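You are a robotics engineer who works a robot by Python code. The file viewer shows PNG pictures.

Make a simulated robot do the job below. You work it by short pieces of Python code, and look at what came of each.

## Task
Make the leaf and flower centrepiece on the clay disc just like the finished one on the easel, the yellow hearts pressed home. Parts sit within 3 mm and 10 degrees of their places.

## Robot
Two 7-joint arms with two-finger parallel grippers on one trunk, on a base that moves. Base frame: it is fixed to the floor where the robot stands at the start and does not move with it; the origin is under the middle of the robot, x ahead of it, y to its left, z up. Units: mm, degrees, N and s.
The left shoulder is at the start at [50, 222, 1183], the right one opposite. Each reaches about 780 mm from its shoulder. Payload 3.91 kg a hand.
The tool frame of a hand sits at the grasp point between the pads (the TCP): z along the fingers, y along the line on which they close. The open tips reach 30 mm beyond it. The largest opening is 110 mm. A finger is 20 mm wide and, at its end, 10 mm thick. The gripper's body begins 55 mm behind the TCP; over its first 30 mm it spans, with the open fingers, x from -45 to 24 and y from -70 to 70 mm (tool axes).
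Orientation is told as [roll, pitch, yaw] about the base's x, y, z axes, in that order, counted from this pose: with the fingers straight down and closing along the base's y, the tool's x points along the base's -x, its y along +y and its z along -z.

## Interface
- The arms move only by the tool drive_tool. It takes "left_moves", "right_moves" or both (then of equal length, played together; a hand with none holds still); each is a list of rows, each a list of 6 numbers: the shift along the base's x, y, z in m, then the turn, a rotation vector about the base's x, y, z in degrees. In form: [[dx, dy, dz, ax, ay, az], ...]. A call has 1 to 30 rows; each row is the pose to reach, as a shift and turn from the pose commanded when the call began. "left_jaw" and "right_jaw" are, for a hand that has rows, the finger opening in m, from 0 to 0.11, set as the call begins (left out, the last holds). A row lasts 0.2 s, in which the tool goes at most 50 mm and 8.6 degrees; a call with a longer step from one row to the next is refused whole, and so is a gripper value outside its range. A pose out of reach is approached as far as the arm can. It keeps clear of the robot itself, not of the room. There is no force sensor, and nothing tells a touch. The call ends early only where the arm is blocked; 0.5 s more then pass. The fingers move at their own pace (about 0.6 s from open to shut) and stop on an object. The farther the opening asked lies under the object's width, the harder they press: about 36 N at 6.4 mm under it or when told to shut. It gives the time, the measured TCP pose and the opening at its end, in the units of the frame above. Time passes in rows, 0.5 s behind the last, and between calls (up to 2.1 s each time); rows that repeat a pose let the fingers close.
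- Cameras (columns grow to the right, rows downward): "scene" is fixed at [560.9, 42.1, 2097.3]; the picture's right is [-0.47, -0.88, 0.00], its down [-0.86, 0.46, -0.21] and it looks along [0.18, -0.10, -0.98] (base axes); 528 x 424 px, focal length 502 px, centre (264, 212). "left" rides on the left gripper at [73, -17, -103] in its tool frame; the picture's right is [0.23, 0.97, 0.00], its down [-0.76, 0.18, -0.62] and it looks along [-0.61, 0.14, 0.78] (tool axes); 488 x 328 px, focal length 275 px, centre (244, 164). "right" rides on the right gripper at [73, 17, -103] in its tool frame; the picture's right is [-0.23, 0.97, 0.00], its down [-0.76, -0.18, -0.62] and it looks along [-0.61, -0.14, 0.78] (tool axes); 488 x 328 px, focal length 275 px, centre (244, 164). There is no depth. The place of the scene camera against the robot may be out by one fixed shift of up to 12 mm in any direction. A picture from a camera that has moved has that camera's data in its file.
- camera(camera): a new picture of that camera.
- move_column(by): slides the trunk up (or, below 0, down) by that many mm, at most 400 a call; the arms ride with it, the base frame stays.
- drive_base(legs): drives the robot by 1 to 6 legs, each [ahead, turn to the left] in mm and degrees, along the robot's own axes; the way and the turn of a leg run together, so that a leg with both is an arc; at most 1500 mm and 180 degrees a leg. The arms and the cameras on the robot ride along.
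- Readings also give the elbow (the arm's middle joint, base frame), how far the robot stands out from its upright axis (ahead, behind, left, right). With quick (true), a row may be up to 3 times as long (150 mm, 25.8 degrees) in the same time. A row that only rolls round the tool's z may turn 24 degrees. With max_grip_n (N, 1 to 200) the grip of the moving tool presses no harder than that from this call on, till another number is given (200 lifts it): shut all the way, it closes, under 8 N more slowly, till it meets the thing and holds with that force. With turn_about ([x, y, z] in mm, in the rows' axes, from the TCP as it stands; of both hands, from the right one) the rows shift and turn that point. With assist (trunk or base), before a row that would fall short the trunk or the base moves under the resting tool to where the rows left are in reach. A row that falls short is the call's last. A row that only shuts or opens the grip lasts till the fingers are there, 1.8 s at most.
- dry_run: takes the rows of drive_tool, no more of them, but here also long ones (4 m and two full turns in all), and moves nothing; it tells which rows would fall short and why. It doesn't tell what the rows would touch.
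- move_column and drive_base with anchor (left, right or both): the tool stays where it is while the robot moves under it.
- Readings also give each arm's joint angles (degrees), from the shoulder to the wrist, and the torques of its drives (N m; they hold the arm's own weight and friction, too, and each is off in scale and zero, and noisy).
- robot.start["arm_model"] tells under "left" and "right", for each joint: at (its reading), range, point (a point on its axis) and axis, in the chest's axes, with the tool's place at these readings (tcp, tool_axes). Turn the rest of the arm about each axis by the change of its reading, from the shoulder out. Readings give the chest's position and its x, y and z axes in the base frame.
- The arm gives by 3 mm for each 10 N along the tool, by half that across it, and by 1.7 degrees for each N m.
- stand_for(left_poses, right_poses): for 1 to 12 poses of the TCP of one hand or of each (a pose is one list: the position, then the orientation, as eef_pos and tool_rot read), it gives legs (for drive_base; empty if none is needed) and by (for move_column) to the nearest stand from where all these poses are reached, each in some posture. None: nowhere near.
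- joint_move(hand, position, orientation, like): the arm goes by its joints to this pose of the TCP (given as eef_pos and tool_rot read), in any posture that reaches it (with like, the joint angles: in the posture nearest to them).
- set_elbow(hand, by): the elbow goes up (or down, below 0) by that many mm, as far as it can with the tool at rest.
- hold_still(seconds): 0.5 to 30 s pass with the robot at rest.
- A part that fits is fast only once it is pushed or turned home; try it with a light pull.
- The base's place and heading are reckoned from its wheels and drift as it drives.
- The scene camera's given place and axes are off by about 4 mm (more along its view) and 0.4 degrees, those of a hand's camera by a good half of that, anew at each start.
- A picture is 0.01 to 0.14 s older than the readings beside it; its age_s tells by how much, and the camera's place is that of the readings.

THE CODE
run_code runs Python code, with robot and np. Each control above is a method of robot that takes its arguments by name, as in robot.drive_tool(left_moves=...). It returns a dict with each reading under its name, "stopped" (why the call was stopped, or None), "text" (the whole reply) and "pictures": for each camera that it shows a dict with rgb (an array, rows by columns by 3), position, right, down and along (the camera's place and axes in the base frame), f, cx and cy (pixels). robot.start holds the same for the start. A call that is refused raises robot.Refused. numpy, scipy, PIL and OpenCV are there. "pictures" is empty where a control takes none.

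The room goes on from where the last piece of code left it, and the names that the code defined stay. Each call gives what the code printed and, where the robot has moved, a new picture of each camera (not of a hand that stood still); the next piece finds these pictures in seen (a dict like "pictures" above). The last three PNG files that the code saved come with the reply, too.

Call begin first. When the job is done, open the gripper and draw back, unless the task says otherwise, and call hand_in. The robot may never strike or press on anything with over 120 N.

Request:
begin()

```text
The code runs in /workdir/runs/start0.
time: 0.0
left_eef_pos: [336.0, 61.5, 1323.7]
left_tool_rot: [0.0, 0.1, 0.1]
left_grip_width: 110.0
left_joint angles: [132.3, 20.1, -80.2, 83.1, -49.7, 115.2, -103.9]
left_joint torques: [11.04, -0.35, 3.72, -2.58, 0.02, 0.15, -0.01]
left_elbow: [260.4, 304.6, 1378.8]
right_eef_pos: [238.2, -146.2, 1330.2]
right_tool_rot: [0.0, 0.0, 0.0]
right_grip_width: 110.1
right_joint angles: [144.8, 39.2, -82.2, 103.5, -33.7, 115.2, -98.9]
right_joint torques: [8.23, -3.19, 2.95, -3.32, 0.15, -0.06, 0.02]
right_elbow: [187.3, -395.9, 1384.2]
trunk travel left (down, up): [-425.0, 57.0]
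robot x, y, heading: [1.7, -4.6, -0.1]
stands out: [381.0, 293.0, 371.0, 458.0]
chest position: [0.3, 1.1, 1183.8]
chest axes: [[1.0, 0.0, 0.0], [0.0, 1.0, 0.0], [0.0, 0.0, 1.0]]
at 0 s; pictures: scene, right, left
```

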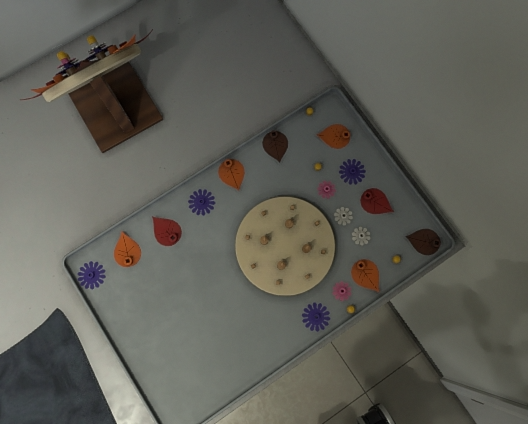

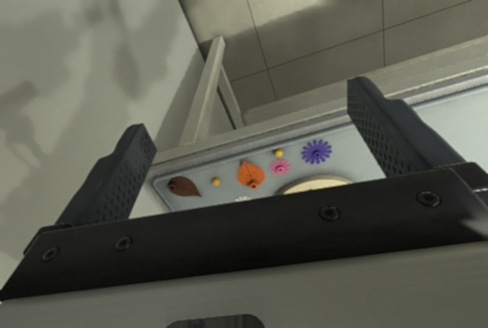

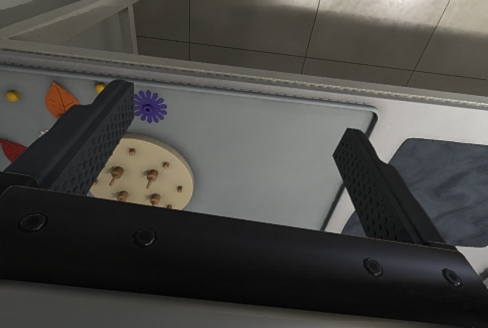

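```python
import numpy as np, cv2, json
from PIL import Image
s=robot.start
for k,v in s.items():
    if k not in('pictures','text'): print(k,v)
for c,p in s['pictures'].items():
    print(c,{k:v for k,v in p.items() if k!='rgb'})
im=s['pictures']['scene']['rgb']
Image.fromarray(im).resize((528*3,424*3),Image.LANCZOS).save('a.png')
Image.fromarray(im[10:160,10:180]).resize((170*7,150*7),Image.LANCZOS).save('b.png')
```

```text
stopped None
time 0.0
left_eef_pos [336.0, 61.5, 1323.7]
left_tool_rot [0.0, 0.1, 0.1]
left_grip_width 110.0
left_joint angles [132.3, 20.1, -80.2, 83.1, -49.7, 115.2, -103.9]
left_joint torques [11.04, -0.35, 3.72, -2.58, 0.02, 0.15, -0.01]
left_elbow [260.4, 304.6, 1378.8]
right_eef_pos [238.2, -146.2, 1330.2]
right_tool_rot [0.0, 0.0, 0.0]
right_grip_width 110.1
right_joint angles [144.8, 39.2, -82.2, 103.5, -33.7, 115.2, -98.9]
right_joint torques [8.23, -3.19, 2.95, -3.32, 0.15, -0.06, 0.02]
right_elbow [187.3, -395.9, 1384.2]
trunk travel left (down, up) [-425.0, 57.0]
robot x, y, heading [1.7, -4.6, -0.1]
stands out [381.0, 293.0, 371.0, 458.0]
chest position [0.3, 1.1, 1183.8]
chest axes [[1.0, 0.0, 0.0], [0.0, 1.0, 0.0], [0.0, 0.0, 1.0]]
arm_model {'left': {'at': [132.27, 20.05, -80.21, 83.12, -49.67, 115.16, -103.87], 'range': [[-66.0, 170.0], [-23.0, 147.0], [-147.0, 147.0], [2.0, 144.0], [-164.0, 164.0], [-115.0, 115.0], [-172.0, 172.0]], 'point': [[50.0, 157.8, 0.0], [50.0, 222.2, 0.0], [112.1, 252.9, 56.4], [259.6, 305.8, 195.1], [293.2, 233.9, 246.1], [335.9, 62.0, 329.5], [335.8, 61.9, 274.5]], 'axis': [[0.0, -1.0, 0.0], [-0.6726, 0.0, 0.74], [-0.6952, -0.3429, -0.6318], [0.7059, -0.1597, -0.69], [-0.218, 0.8779, -0.4263], [0.9706, 0.2407, -0.0007], [0.0004, 0.0014, 1.0]], 'slides': [False, False, False, False, False, False, False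], 'tcp': [335.8, 61.7, 139.5], 'tool_axes': [[-1.0, -0.0011, 0.0004], [-0.0011, 1.0, -0.0014], [-0.0004, -0.0014, -1.0]]}, 'right': {'at': [144.76, 39.22, -82.22, 103.53, -33.67, 115.16, -98.85], 'range': [[-66.0, 170.0], [-23.0, 147.0], [-147.0, 147.0], [2.0, 144.0], [-164.0, 164.0], [-115.0, 115.0], [-172.0, 172.0]], 'point': [[50.0, -157.8, 0.0], [50.0, -222.2, 0.0], [89.9, -278.7, 56.5], [188.0, -395.1, 200.1], [210.8, -321.3, 254.4], [238.0, -146.2, 337.7], [238.0, -146.2, 282.7]], 'axis': [[0.0, -1.0, 0.0], [0.8168, 0.0, -0.577], [0.447, -0.6323, 0.6328], [-0.8586, -0.1048, 0.5018], [0.1394, 0.8943, 0.4253], [-0.9881, 0.154, 0.0], [0.0, 0.0001, -1.0]], 'slides': [False, False, False, False, False, False, False], 'tcp': [238.0, -146.2, 147.7], 'tool_axes': [[-1.0, 0.0001, 0.0], [0.0001, 1.0, 0.0001], [0.0, 0.0001, -1.0]]}}
scene {'position': array([ 560.9,   42.1, 2097.3]), 'right': array([-0.4708, -0.8822,  0.    ]), 'down': array([-0.8633,  0.4607, -0.2061]), 'along': array([ 0.1818, -0.0971, -0.9785]), 'f': 502.5, 'cx': 264.0, 'cy': 212.0, 'age_s': 0.099}
right {'position': array([ 165. , -129.1, 1432.7]), 'right': array([ 2.265e-01,  9.740e-01, -1.000e-04]), 'down': array([ 0.7618, -0.1771,  0.6232]), 'along': array([ 0.607 , -0.1412, -0.7821]), 'f': 275.1, 'cx': 244.0, 'cy': 164.0, 'age_s': 0.11}
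left {'position': array([ 262.1,   44.1, 1425.9]), 'right': array([-2.281e-01,  9.736e-01,  2.000e-04]), 'down': array([0.7609, 0.1782, 0.6238]), 'along': array([ 0.6074,  0.1424, -0.7816]), 'f': 275.1, 'cx': 244.0, 'cy': 164.0, 'age_s': 0.119}
at 0 s; pictures: a.png, b.png
```

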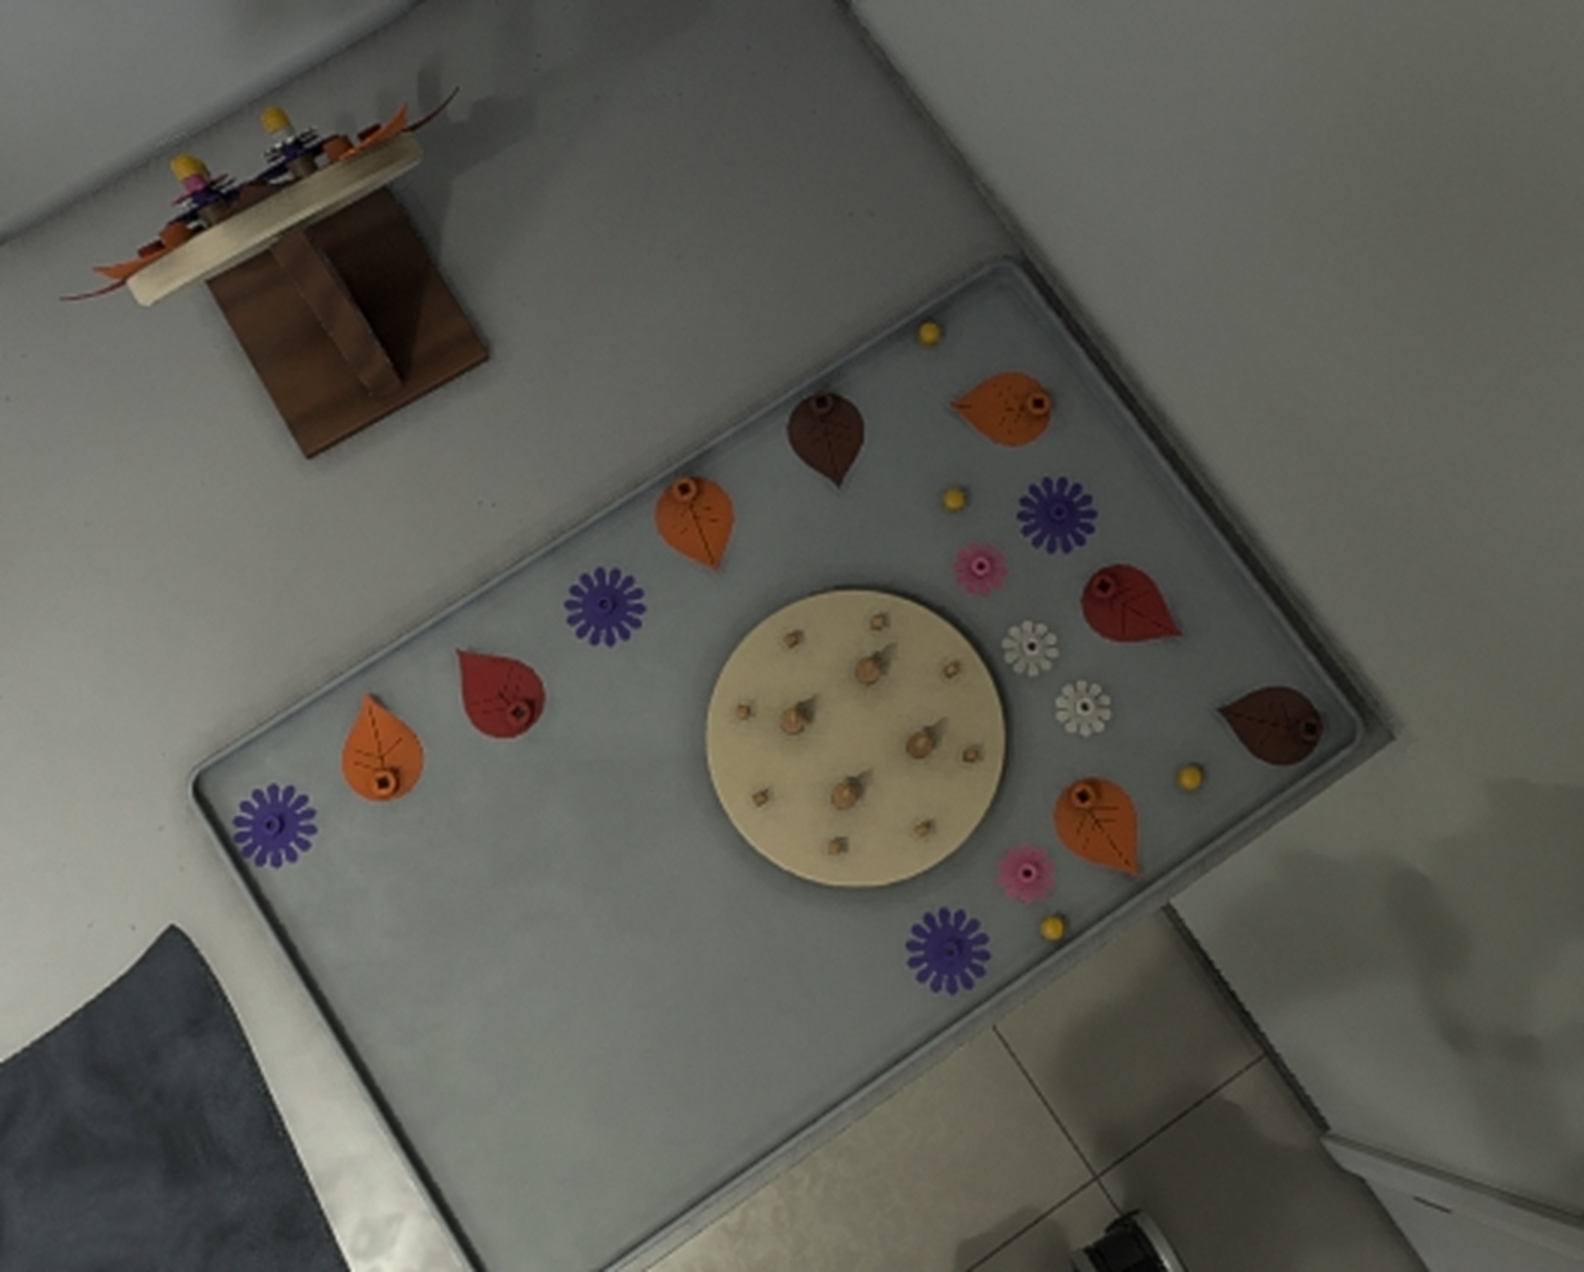

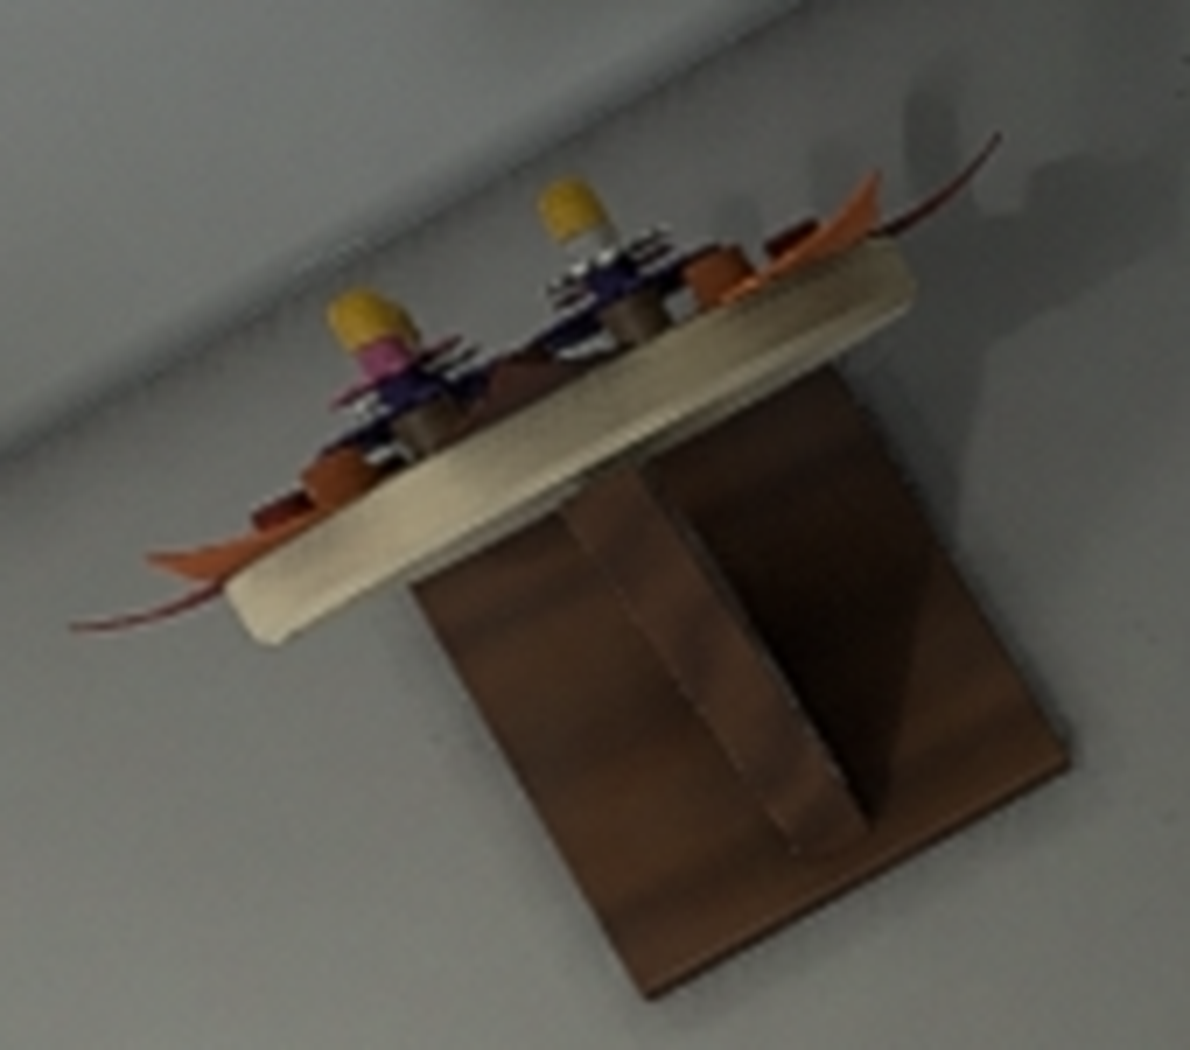

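```python
from scipy.spatial.transform import Rotation as Rot
def ray(p,u,v):
    d=np.array(p['along'])+np.array(p['right'])*(u-p['cx'])/p['f']+np.array(p['down'])*(v-p['cy'])/p['f']
    return np.array(p['position'],float),d/np.linalg.norm(d)
def onz(p,u,v,z):
    o,d=ray(p,u,v); return o+d*(z-o[2])/d[2]
def proj(p,X):
    X=np.array(X,float)-p['position']
    z=X@p['along']
    return np.stack([p['cx']+p['f']*(X@p['right'])/z,p['cy']+p['f']*(X@p['down'])/z],-1)
def tri(obs):
    A=np.zeros((3,3));b=np.zeros(3)
    for p,u,v in obs:
        o,d=ray(p,u,v);M=np.eye(3)-np.outer(d,d);A+=M;b+=M@o
    X=np.linalg.solve(A,b)
    return X,[np.round(proj(p,X)-[u,v],1) for p,u,v in obs]
P0=s['pictures']
print(tri([(P0['scene'],316,316.5),(P0['right'],317,152),(P0['left'],149,106)]))
print(tri([(P0['scene'],396.5,259),(P0['right'],216,182),(P0['left'],13,96)]))
z=870
for n,uv in dict(disc=(285,246),discL=(236,246),discR=(335,246),base1=(103,152),base2=(163,118),base3=(69,93),trayA=(64,259),trayB=(337,86),trayC=(455,243),wall1=(0,81),wall2=(138,0),tabedge=(282,0),tabcorner=(465,246),tabedge2=(215,423)).items():
    print(n,onz(P0['scene'],*uv,z).round())
```

```text
(array([509.98344314, -61.42008534, 994.03993349]), [array([ 1.6, -0.5]), array([0. , 0.6]), array([2.3, 0.1])])
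(array([ 534.35298755, -274.82697019, 1004.86758936]), [array([ 1.6, -0.2]), array([0.3, 1.3]), array([ 2.7, -0.8])])
disc [689. -85. 870.]
discL [746.  21. 870.]
discR [ 631. -194.  870.]
base1 [1122.  210.  870.]
base2 [1133.   34.  870.]
base3 [1312.  222.  870.]
trayA [916. 408. 870.]
trayB [ 998. -409.  870.]
trayC [ 498. -458.  870.]
wall1 [1429.  369.  870.]
wall2 [1475.  -55.  870.]
tabedge [1289. -403.  870.]
tabcorner [ 481. -476.  870.]
tabedge2 [406. 252. 870.]
at 0 s; pictures: none, as the robot has not moved
```

```python
z=990
for n,uv in dict(disc=(285,246),discL=(236,246),discR=(335,246),base1=(103,152),base2=(163,118),base3=(69,93),trayA=(64,259),trayB=(337,86),trayC=(455,243),wall1=(0,81),wall2=(138,0),tabedge=(282,0),tabcorner=(465,246),tabedge2=(215,423)).items():
    print(n,onz(P0['scene'],*uv,z).round())
for z in (1100,1150,1200):
  for n,uv in dict(mL=(45,97),mR=(139,50),tipL=(20,99),tipR=(152,30),h1=(62,56),h2=(91,40)).items():
    print(z,n,onz(P0['scene'],*uv,z).round())
for c in('left','right'):
    Image.fromarray(P0[c]['rgb']).resize((488*3,328*3),Image.LANCZOS).save(c+'.png')
```

```text
disc [677. -73. 990.]
discL [728.  23. 990.]
discR [ 624. -171.  990.]
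base1 [1067.  194.  990.]
base2 [1077.   35.  990.]
base3 [1239.  204.  990.]
trayA [881. 372. 990.]
trayB [ 955. -365.  990.]
trayC [ 505. -409.  990.]
wall1 [1344.  337.  990.]
wall2 [1386.  -45.  990.]
tabedge [1218. -359.  990.]
tabcorner [ 488. -425.  990.]
tabedge2 [421. 232. 990.]
1100 mL [1187.  237. 1100.]
1100 mR [1192.   13. 1100.]
1100 tipL [1208.  286. 1100.]
1100 tipR [1222.  -32. 1100.]
1100 h1 [1258.  167. 1100.]
1100 h2 [1263.   96. 1100.]
1150 mL [1155.  227. 1150.]
1150 mR [1160.   15. 1150.]
1150 tipL [1175.  273. 1150.]
1150 tipR [1189.  -28. 1150.]
1150 h1 [1223.  161. 1150.]
1150 h2 [1228.   93. 1150.]
1200 mL [1124.  217. 1200.]
1200 mR [1129.   16. 1200.]
1200 tipL [1143.  261. 1200.]
1200 tipR [1156.  -25. 1200.]
1200 h1 [1188.  154. 1200.]
1200 h2 [1193.   90. 1200.]
at 0 s; pictures: left.png, right.png
```

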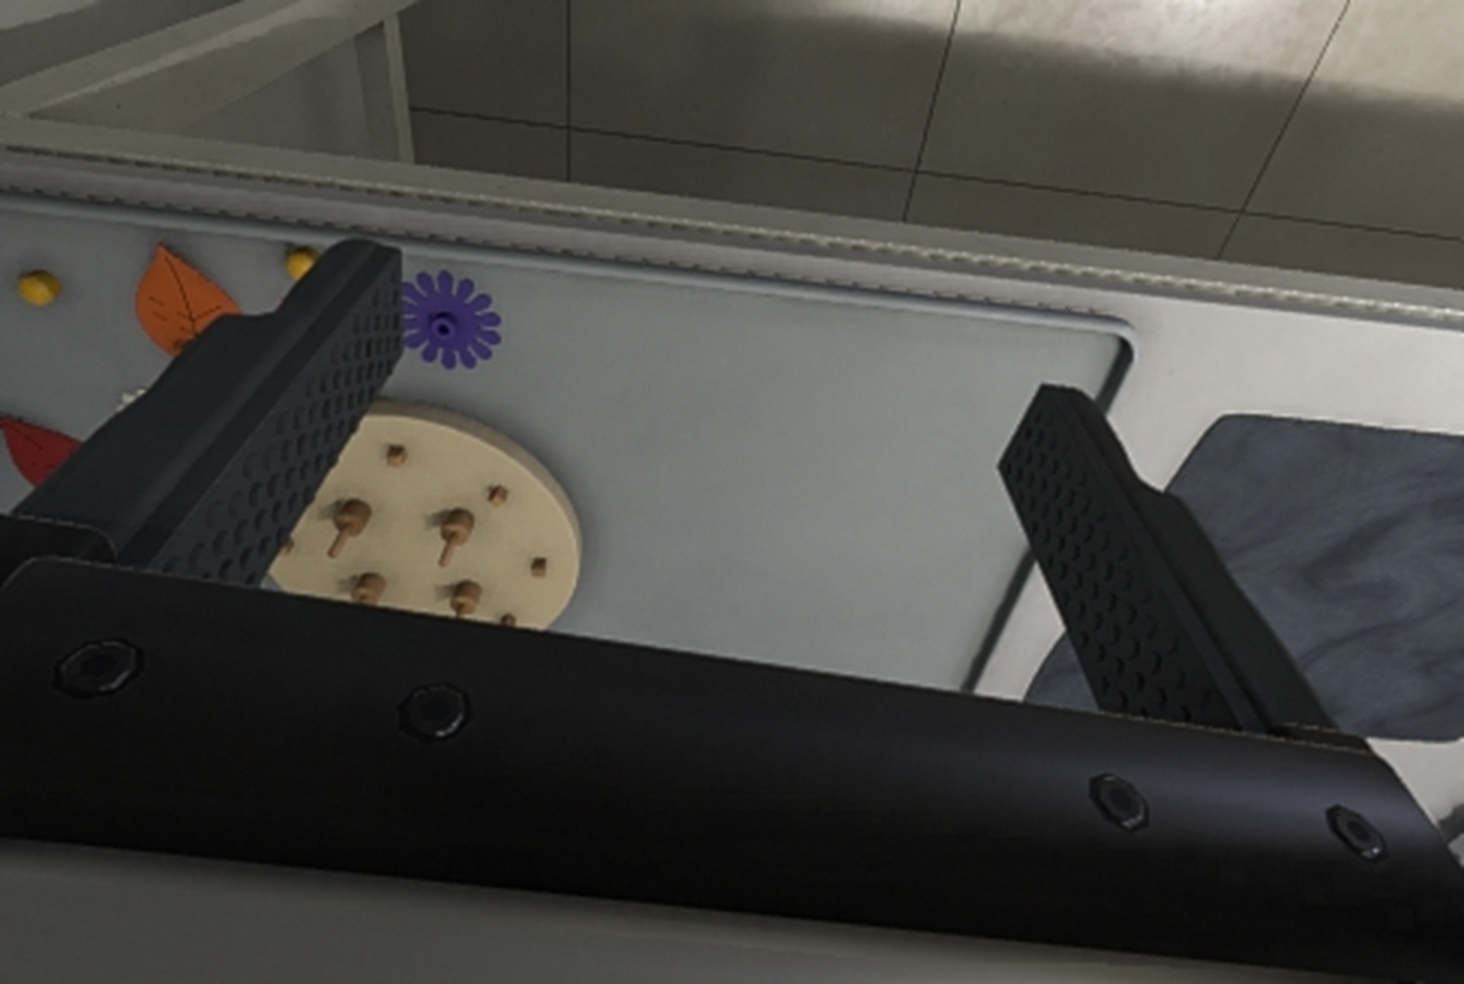

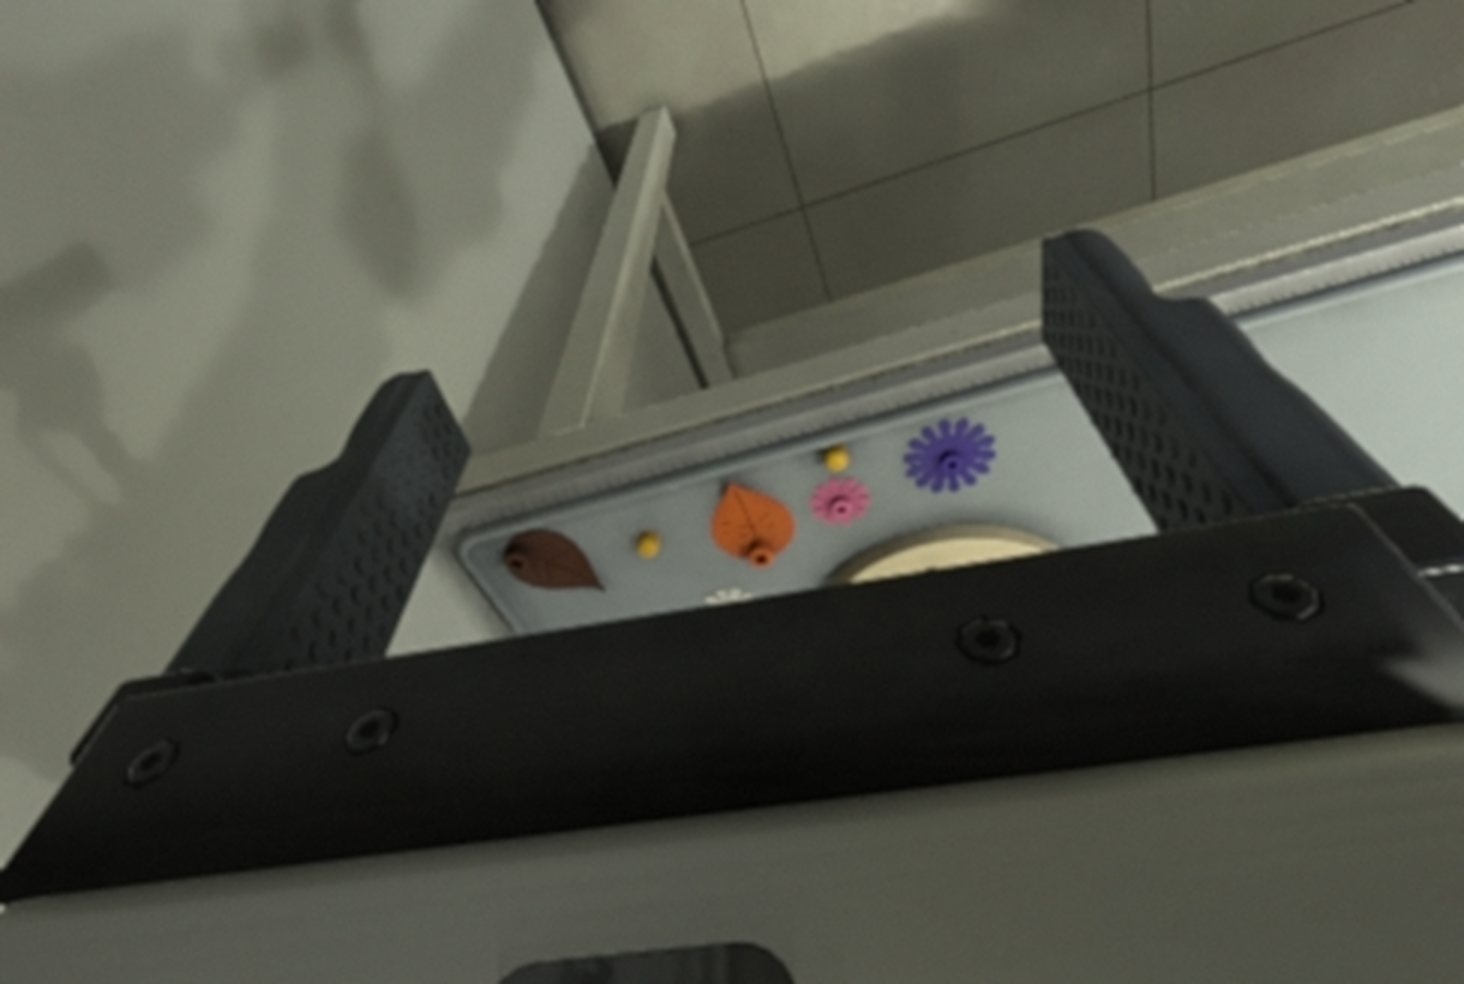

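```python
sc=P0['scene']
for uv in [(390,302),(442,378),(332,342),(366,393),(421,352)]:
    print(uv,onz(sc,*uv,0).round())
for uv in [(180,2),(199,43),(219,36)]:
    print('r',uv,onz(P0['right'],*uv,0).round())
Image.fromarray(np.clip(sc['rgb'][220:424,280:528].astype(float)*1.8,0,255).astype(np.uint8)).resize((248*5,204*5),Image.LANCZOS).save('a.png')
R0=np.diag([-1.,1,-1])
def Rm(rpy): return Rot.from_euler('xyz',rpy,degrees=True).as_matrix()@R0
def rpy(R): return Rot.from_matrix(R@R0.T).as_euler('xyz',degrees=True)
print(robot.stand_for(left_poses=[[680,-70,1050,0,0,0],[860,330,1020,0,0,0],[900,-100,1020,0,0,0]]))
print(robot.stand_for(right_poses=[[680,-70,1050,0,0,0],[900,-300,1020,0,0,0],[540,-370,1020,0,0,0]]))
```

```text
(390, 302) [ 373. -445.    0.]
(442, 378) [  20. -474.    0.]
(332, 342) [ 347. -156.    0.]
(366, 393) [ 113. -178.    0.]
(421, 352) [ 144. -453.    0.]
r (180, 2) [ 297. -458.    0.]
r (199, 43) [ 484. -431.    0.]
r (219, 36) [ 475. -326.    0.]
{'stopped': None, 'text': 'legs: [[225.0, 0.0], [0.0, -60.0]]\nby: 0.0', 'legs': [[225.0, 0.0], [0.0, -60.0]], 'by': 0.0, 'pictures': {}}
{'stopped': None, 'text': 'legs: [[0.0, -18.4], [237.2, 0.0], [0.0, 78.4]]\nby: 0.0', 'legs': [[0.0, -18.4], [237.2, 0.0], [0.0, 78.4]], 'by': 0.0, 'pictures': {}}
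at 0 s; pictures: scene, a.png
```

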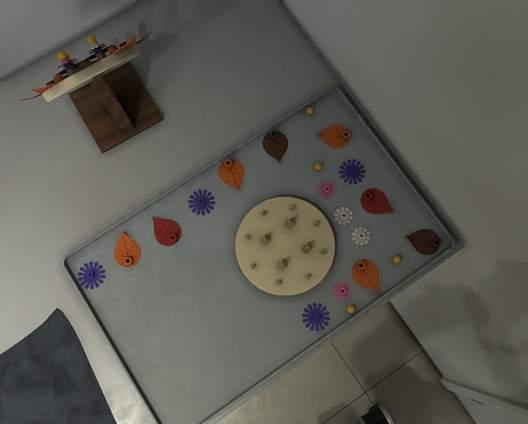

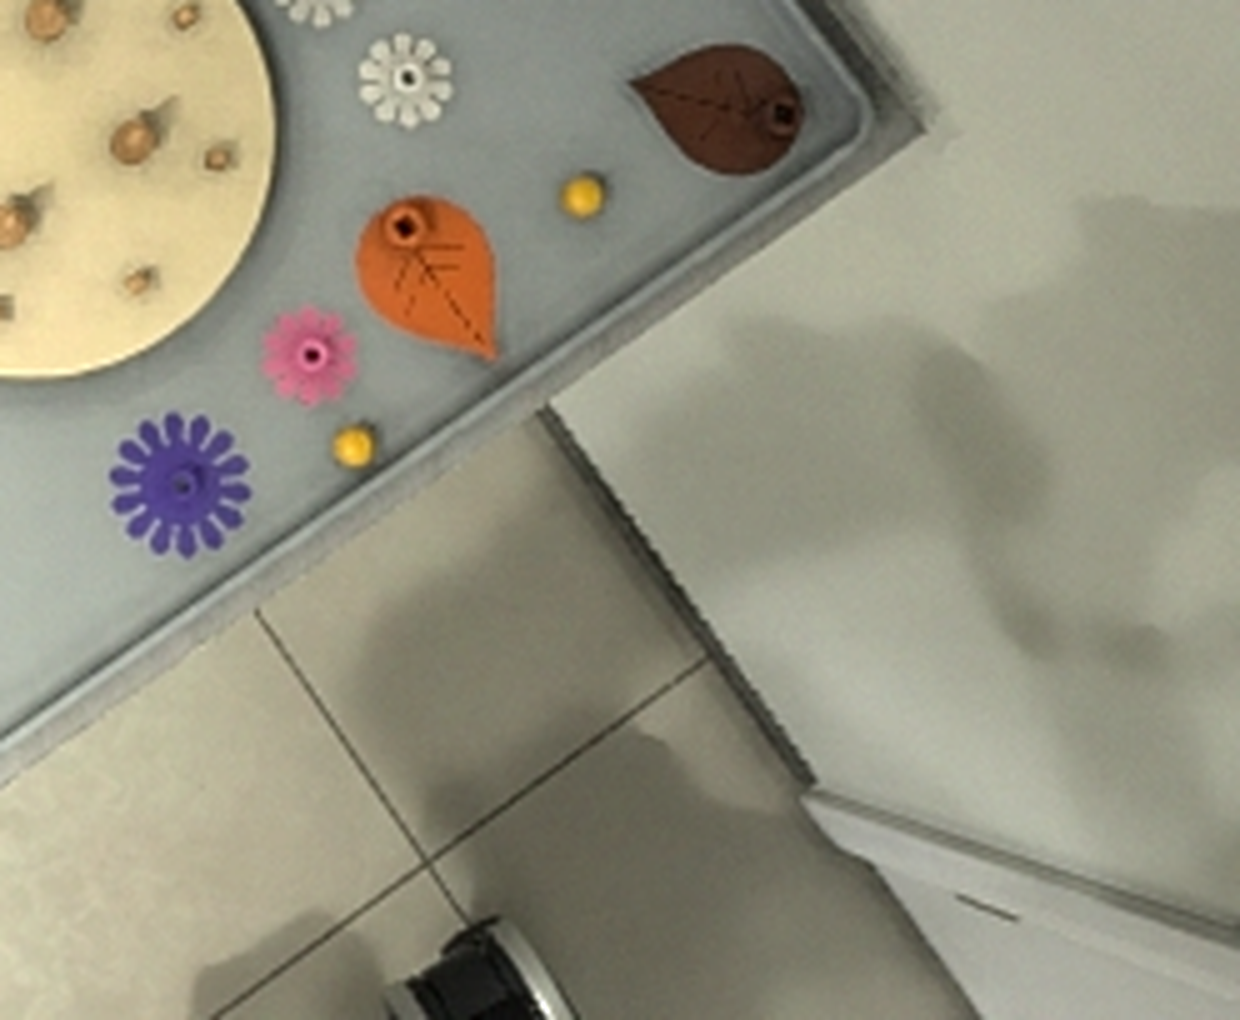

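```python
st=dict(s)
def upd(r):
    for k,v in r.items():
        if k not in('pictures','text'): st[k]=v
    return r
def pose(h): return np.array(st[h+'_eef_pos'],float),Rm(st[h+'_tool_rot'])
def mkrows(p0,Ra,way,step=40,astep=7.5):
    rows=[];pc,Rc=p0,Ra
    for p,R in way:
        p=np.array(p,float)
        rv=Rot.from_matrix(R@Rc.T).as_rotvec()
        n=int(max(1,np.ceil(np.linalg.norm(p-pc)/step),np.ceil(np.degrees(np.linalg.norm(rv))/astep)))
        for i in range(1,n+1):
            pi=pc+(p-pc)*i/n;Ri=Rot.from_rotvec(rv*i/n).as_matrix()@Rc
            rows.append((pi,Ri))
        pc,Rc=p,R
    return rows
def rel(rows,p0,Ra):
    return [list((p-p0)/1000)+list(Rot.from_matrix(R@Ra.T).as_rotvec(degrees=True)) for p,R in rows]
def dry(h,p,R):
    p0,Ra=pose(h)
    rows=mkrows(p0,Ra,[(p,R)],60,15)
    return robot.dry_run(**{h+'_moves':rel(rows,p0,Ra)})['text']
def show(h):
    print(h,st[h+'_eef_pos'],st[h+'_tool_rot'],'w',st[h+'_grip_width'],'q',st[h+'_joint angles'],'elb',st[h+'_elbow'],'stop',st['stopped'],'t',st['time'])
def go(h,p=None,R=None,jaw=None,step=40,astep=7.5,way=None,v=True,**kw):
    p0,Ra=pose(h)
    if way is None: way=[(p0 if p is None else p,Ra if R is None else R)]
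    rows=mkrows(p0,Ra,way,step,astep)
    while rows:
        ch,rows=rows[:30],rows[30:]
        a={h+'_moves':rel(ch,p0,Ra)}
        if jaw is not None: a[h+'_jaw']=jaw/1000
        r=upd(robot.drive_tool(**a,**kw))
        p0,Ra=ch[-1]
        if r['stopped']: print('STOP',r['stopped']);break
    if v: show(h)
    return r
def cam(c): return robot.camera(camera=c)['pictures'][c]
def save(p,n,k=2,box=None,gain=1,rot=False):
    im=p['rgb'] if isinstance(p,dict) else p
    if box: im=im[max(0,box[1]):box[3],max(0,box[0]):box[2]]
    im=np.clip(im.astype(float)*gain,0,255).astype(np.uint8)
    if rot: im=im[::-1,::-1]
    Image.fromarray(im).resize((int(im.shape[1]*k),int(im.shape[0]*k)),Image.LANCZOS).save(n)
print(dry('left',[480,150,1400],Rm([0,-50,0])))
r=go('left',[480,150,1400],Rm([0,-50,0]))
print(r['text'])
save(cam('left'),'a.png',2,rot=True)
```

```text
every row is in reach
left [477.9, 151.3, 1398.7] [0.2, -49.8, -0.4] w 110.0 q [143.3, 34.3, -94.7, 88.7, -87.0, 87.3, -126.0] elb [206.5, 372.5, 1387.9] stop None t 1.9
time: 1.9
left_eef_pos: [477.9, 151.3, 1398.7]
left_tool_rot: [0.2, -49.8, -0.4]
left_grip_width: 110.0
left_joint angles: [143.3, 34.3, -94.7, 88.7, -87.0, 87.3, -126.0]
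left_joint torques: [10.92, -1.98, 4.27, -2.69, -0.65, -0.23, 0.05]
left_elbow: [206.5, 372.5, 1387.9]
right_eef_pos: [238.3, -146.3, 1330.1]
right_tool_rot: [0.0, 0.0, 0.0]
right_grip_width: 110.1
right_joint angles: [144.8, 39.2, -82.2, 103.5, -33.7, 115.2, -98.9]
right_joint torques: [8.24, -3.43, 2.93, -3.39, 0.13, -0.02, 0.02]
right_elbow: [187.3, -395.9, 1384.2]
left joints allow a turn about the tool's z of: [40.0, -300.0]
trunk travel left (down, up): [-425.0, 57.0]
robot x, y, heading: [1.7, -4.6, -0.1]
stands out: [508.0, 293.0, 438.0, 458.0]
chest position: [0.3, 1.0, 1183.7]
chest axes: [[1.0, 0.0, 0.0], [0.0, 1.0, 0.0001], [0.0, -0.0001, 1.0]]
at 2 s; pictures: scene, left, a.png
```

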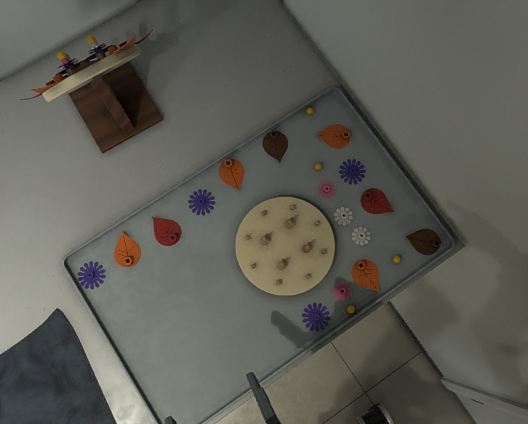

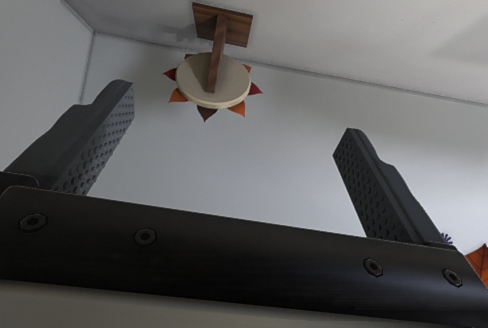

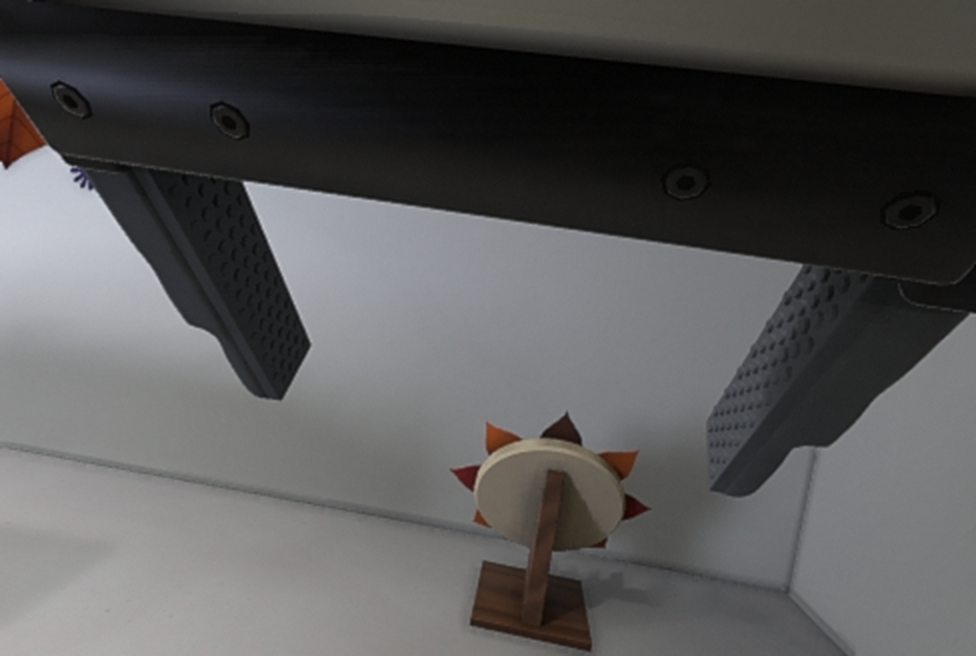

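```python
pics=[]
go('left',[440,250,1420],Rm([0,-60,30]));p=cam('left');pics.append(p);save(p,'a.png',2,rot=True)
go('left',[380,330,1420],Rm([0,-45,60]));p=cam('left');pics.append(p);save(p,'b.png',2,rot=True)
go('left',[300,400,1420],Rm([0,-35,100]));p=cam('left');pics.append(p);save(p,'c.png',2,rot=True)
```

```text
left [439.8, 250.3, 1421.5] [-0.6, -60.4, 30.7] w 110.0 q [152.2, 39.2, -102.2, 97.1, -100.8, 102.7, -107.0] elb [167.0, 395.9, 1395.3] stop None t 3.4
left [383.6, 327.6, 1417.9] [0.3, -44.9, 59.8] w 110.0 q [166.0, 35.6, -123.6, 85.9, -83.5, 115.6, -98.1] elb [123.3, 383.1, 1425.7] stop None t 4.8
left [372.9, 337.2, 1418.9] [-0.6, -43.7, 65.2] w 110.0 q [169.7, 34.0, -129.7, 85.2, -79.8, 115.2, -95.7] elb [107.7, 374.6, 1432.2] stop None t 5.4
at 5 s; pictures: scene, left, a.png, b.png, c.png
```

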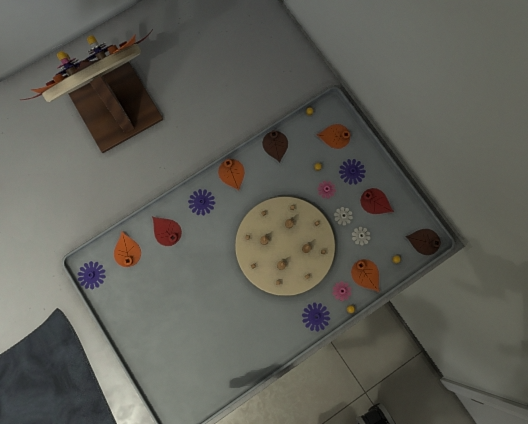

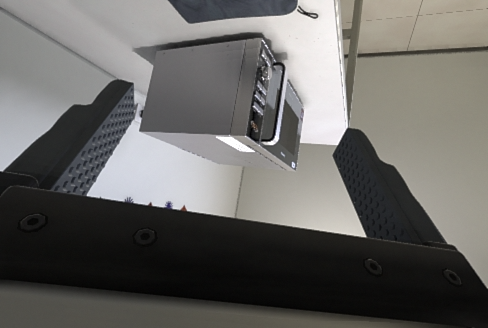

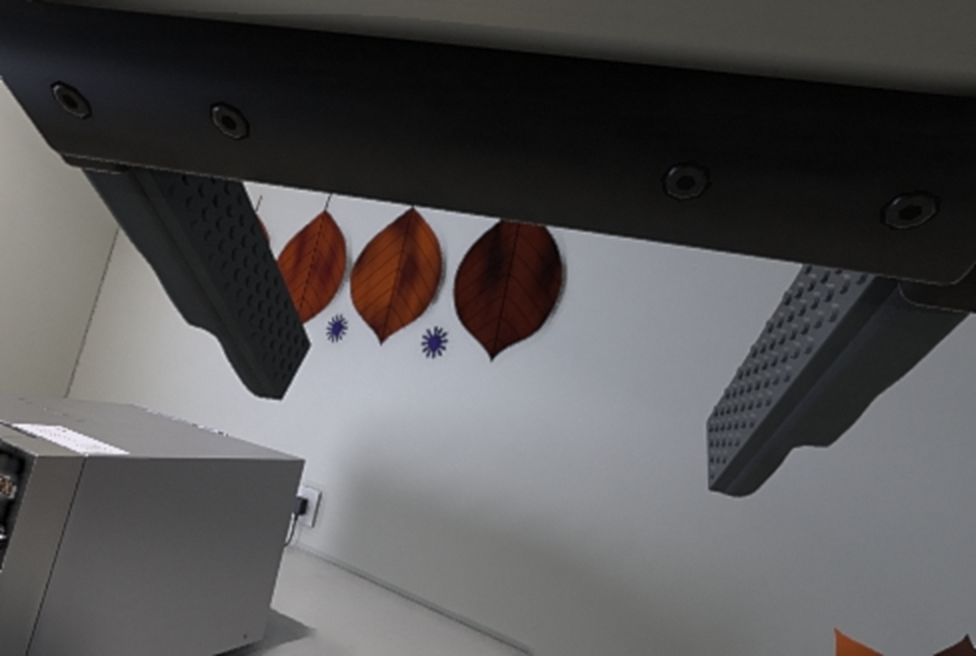

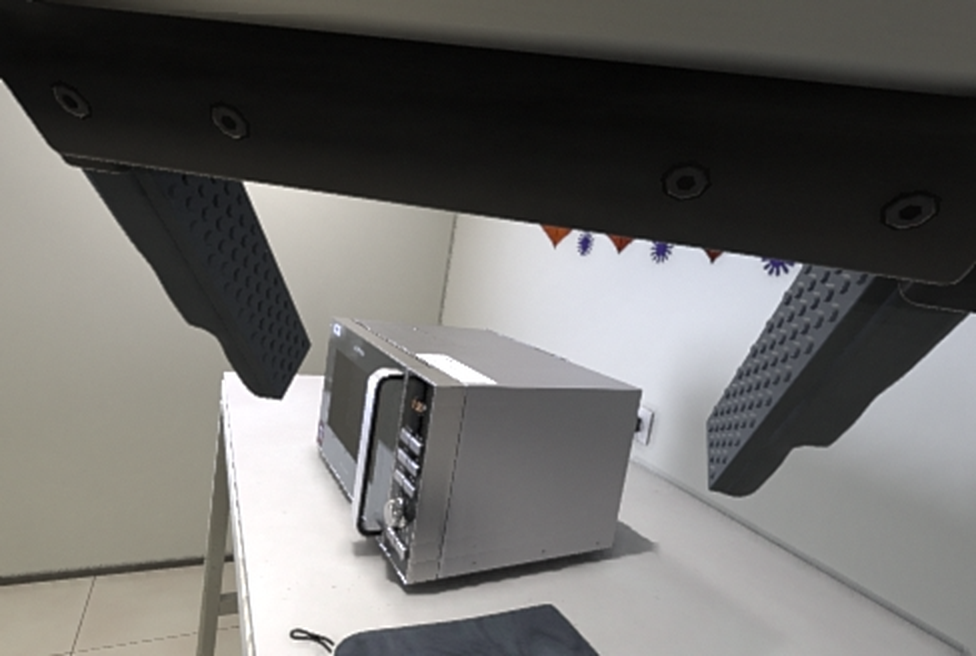

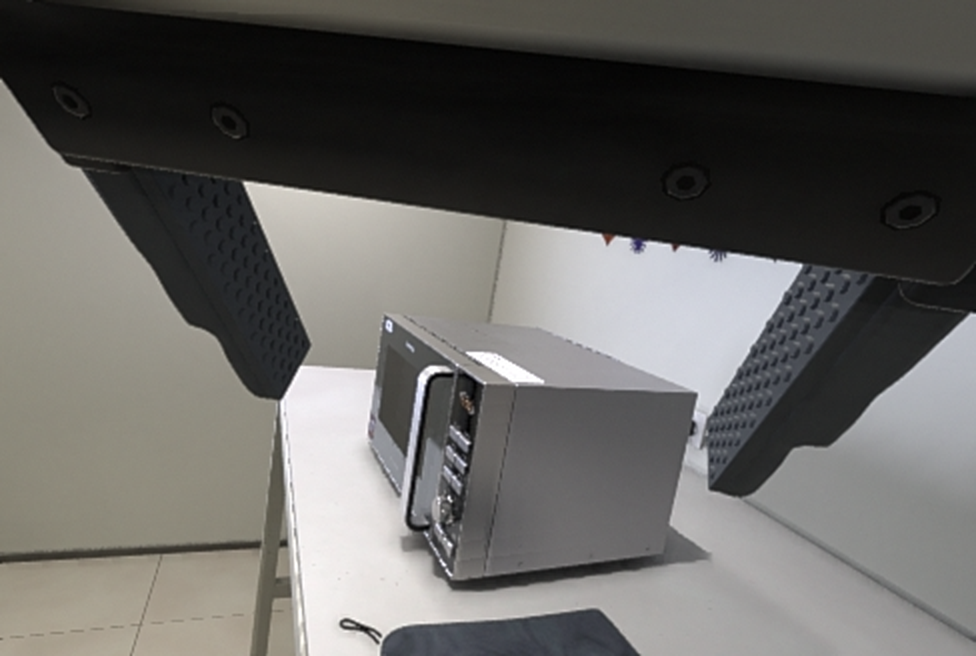

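```python
go('left',way=[([450,250,1380],Rm([0,-30,40])),([520,200,1280],Rm([0,0,40])),([540,200,1250],Rm([0,0,120])),([540,200,1250],Rm([0,0,170]))])
p=cam('left');pics.append(p);save(p,'a.png',2,rot=False,gain=1.2)
print(dry('left',[480,200,1270],Rm([0,-20,170])))
```

```text
left [538.7, 199.6, 1249.7] [0.0, -0.1, 170.3] w 110.0 q [131.8, 16.2, -128.4, 47.1, -45.6, 101.8, 12.0] elb [276.6, 289.6, 1368.7] stop None t 11.1
left hand would fall short: row 2 (row 2: joint 3, 6 at its end (1 is at the shoulder); short by 13.0 mm and 4.0 degrees; the last pose is in reach with the trunk moved by 50.0 mm; with assist the robot looks for a place from which the rows are in reach)
at 11 s; pictures: scene, left, a.png
```

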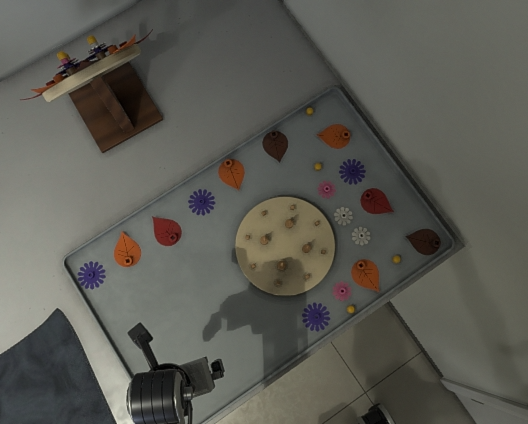

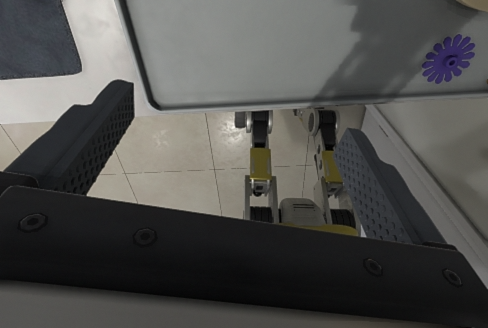

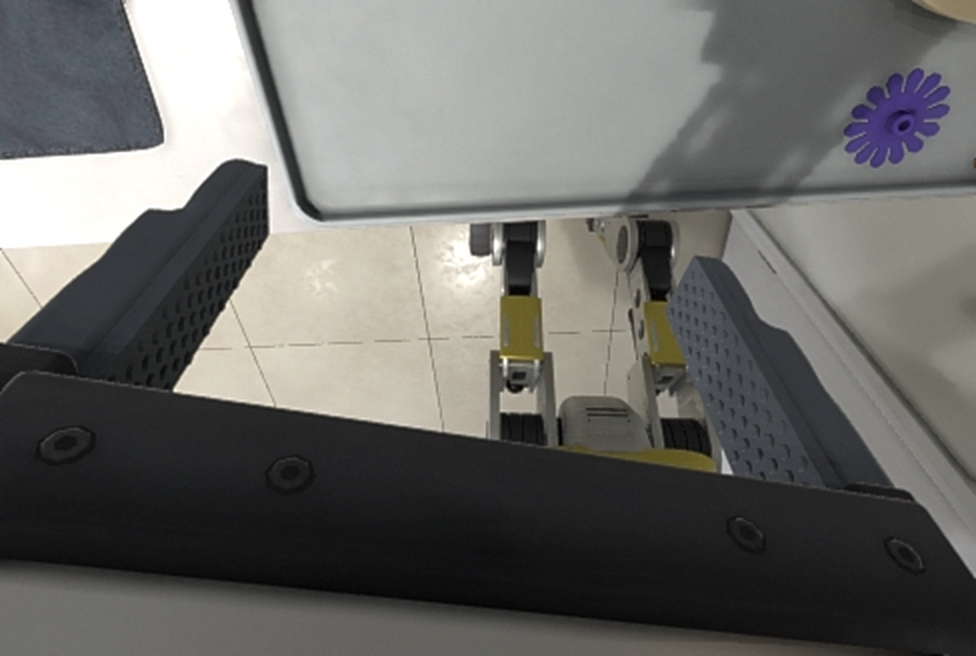

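```python
print(dry('left',[350,560,1230],Rm([0,0,230])))
go('left',way=[([350,560,1230],Rm([0,0,230])),([120,700,1150],Rm([0,0,270]))])
p=cam('left');pics.append(p);save(p,'a.png',2,rot=True,gain=1.2)
print(dry('left',[120,660,1100],Rm([0,-25,270])))
```

```text
every row is in reach
left [340.8, 569.1, 1227.4] [0.4, 0.4, -128.4] w 110.0 q [167.5, 70.2, -145.8, 67.6, -78.5, 115.4, 40.1] elb [94.3, 498.7, 1289.2] stop None t 13.9
left hand would fall short: row 1, 2, 3, 4, 5 (row 1: joint 1, 3, 6 at its end (1 is at the shoulder); short by 53.0 mm and 9.0 degrees; another posture of the arm reaches the last pose; with assist the robot looks for a place from which the rows are in reach)
at 14 s; pictures: scene, left, a.png
```

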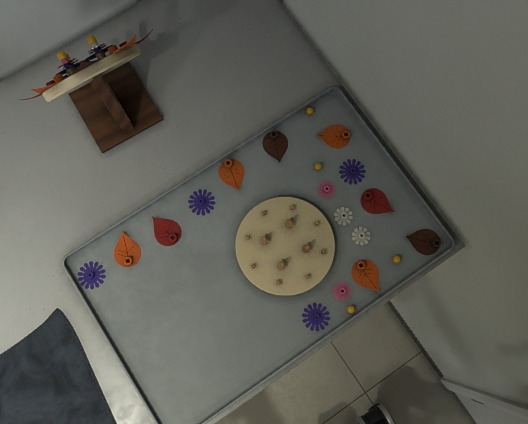

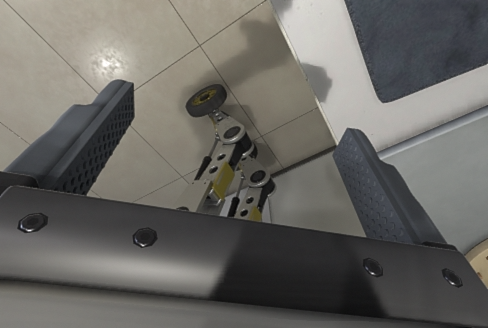

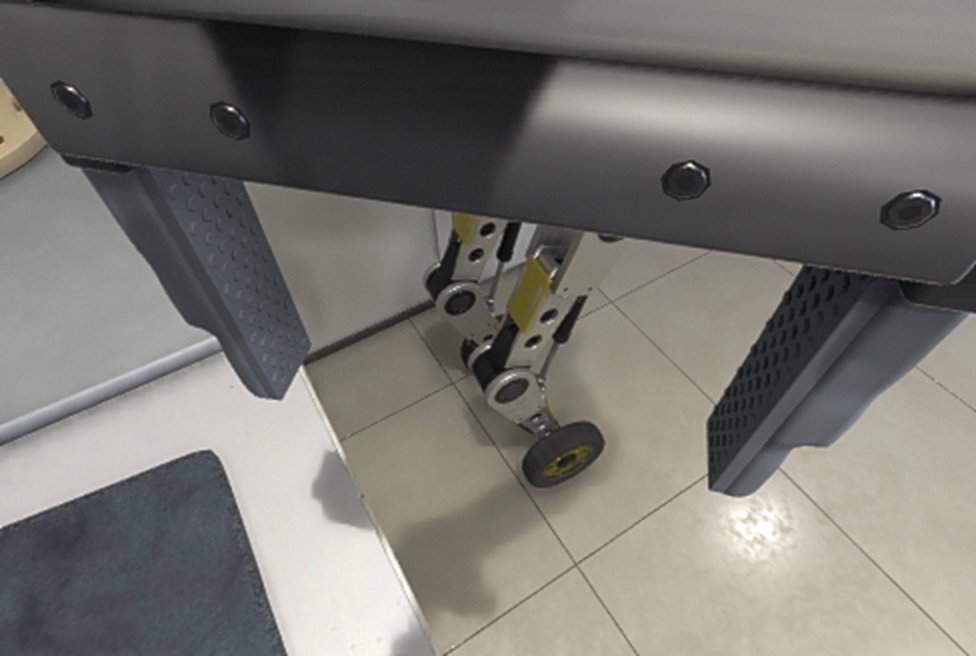

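```python
from scipy.optimize import least_squares
AM=s['arm_model']
def fk_chest(h,q):
    m=AM[h];R=np.eye(3);t=np.zeros(3);pts=[]
    for i in range(7):
        a=np.array(m['axis'][i]);a=a/np.linalg.norm(a);c=np.array(m['point'][i])
        pts.append(R@c+t)
        Ri=Rot.from_rotvec(a*np.radians(q[i]-m['at'][i])).as_matrix()
        t=R@(c-Ri@c)+t;R=R@Ri
    return R@np.array(m['tcp'])+t,R@np.array(m['tool_axes']).T,np.array(pts)
def chest(): return np.array(st['chest position']),np.array(st['chest axes']).T
def mkchest(x,y,hd,z=1240):
    return np.array([x,y,z],float),Rot.from_euler('z',hd,degrees=True).as_matrix()
def fk(h,q,ch=None):
    c,C=ch or chest();p,R,pts=fk_chest(h,q)
    return C@p+c,C@R,pts@C.T+c
for h in('left','right'):
    p,R,pts=fk(h,st[h+'_joint angles']);print(p.round(1),rpy(R).round(1),pts[3].round(),st[h+'_eef_pos'],st[h+'_tool_rot'],st[h+'_elbow'])
def ik(h,p,R,ch=None,n=12,q0=None,seed=0):
    rg=np.array(AM[h]['range']);rs=np.random.RandomState(seed);out=[]
    mid=rg.mean(1);hw=(rg[:,1]-rg[:,0])/2
    for k in range(n):
        x0=np.clip(q0,rg[:,0]+1,rg[:,1]-1) if (q0 is not None and k==0) else rs.uniform(rg[:,0]+1,rg[:,1]-1)
        def f(q):
            pp,RR,_=fk(h,q,ch)
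            return np.r_[pp-p,Rot.from_matrix(RR@R.T).as_rotvec(degrees=True)*3,0.5*((q-mid)/hw)**3]
        r=least_squares(f,x0,bounds=(rg[:,0],rg[:,1]),max_nfev=60)
        if np.linalg.norm(r.fun[:6])<1:
            if not any(np.abs(r.x-o).max()<10 for o in out): out.append(r.x)
    return out
import time
t=time.time()
for q in ik('left',np.array([300,480,1150.]),Rm([0,-45,250])): print(q.round(),fk('left',q)[2][3].round())
print(time.time()-t)
```

```text
[ 340.3  570.2 1226.3] [   0.4    0.4 -128.2] [  91.  499. 1287.] [340.8, 569.1, 1227.4] [0.4, 0.4, -128.4] [94.3, 498.7, 1289.2]
[ 238.  -146.  1329.9] [-0.   0.1  0. ] [ 188. -395. 1382.] [238.5, -146.4, 1330.2] [0.0, 0.0, 0.0] [187.6, -391.0, 1381.1]
[137.  23. 121.  73.  29. 114.   1.] [ 239.  353. 1372.]
[ -9. 122. -17.  73. -18. 109.  48.] [  92.  477. 1331.]
[  -4.  110.   -3.   73.  149. -115. -118.] [  76.  503. 1279.]
[ 144.   27.  128.   73. -158. -111. -172.] [ 213.  370. 1383.]
1.609767198562622
at 14 s; pictures: none, as the robot has not moved
```

```python
upd(robot.move_column(by=55));show('left');show('right')
for p,o in [([250,480,1080],[0,-25,250]),([200,500,1050],[0,-30,260]),([280,450,1100],[0,-25,230]),([400,250,1120],[0,-20,200])]:
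    print(p,o,dry('left',p,Rm(o)))
```

```text
left [340.1, 569.4, 1280.9] [0.2, 0.2, -128.3] w 110.0 q [167.5, 70.1, -146.2, 67.8, -78.3, 115.3, 40.2] elb [92.0, 496.8, 1345.8] stop None t 15.1
right [237.3, -145.7, 1386.0] [0.0, 0.0, 0.0] w 110.1 q [144.7, 39.3, -82.2, 103.7, -33.7, 115.1, -98.8] elb [188.5, -394.6, 1440.1] stop None t 15.1
[250, 480, 1080] [0, -25, 250] left hand would fall short: row 1, 2, 3, 4 (row 1: joint 1, 3, 6 at its end (1 is at the shoulder); short by 56.0 mm and 7.0 degrees; another posture of the arm reaches the last pose; with assist the robot looks for a place from which the rows are in reach)
[200, 500, 1050] [0, -30, 260] left hand would fall short: row 1, 2, 3, 4, 5 (row 1: joint 1, 3, 6 at its end (1 is at the shoulder); short by 53.0 mm and 8.0 degrees; another posture of the arm reaches the last pose; with assist the robot looks for a place from which the rows are in reach)
[280, 450, 1100] [0, -25, 230] left hand would fall short: row 1, 2, 3, 4 (row 1: joint 1, 3, 6 at its end (1 is at the shoulder); short by 52.0 mm and 6.0 degrees; another posture of the arm reaches the last pose; with assist the robot looks for a place from which the rows are in reach)
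[400, 250, 1120] [0, -20, 200] every row is in reach
at 15 s; pictures: scene, right, left
```

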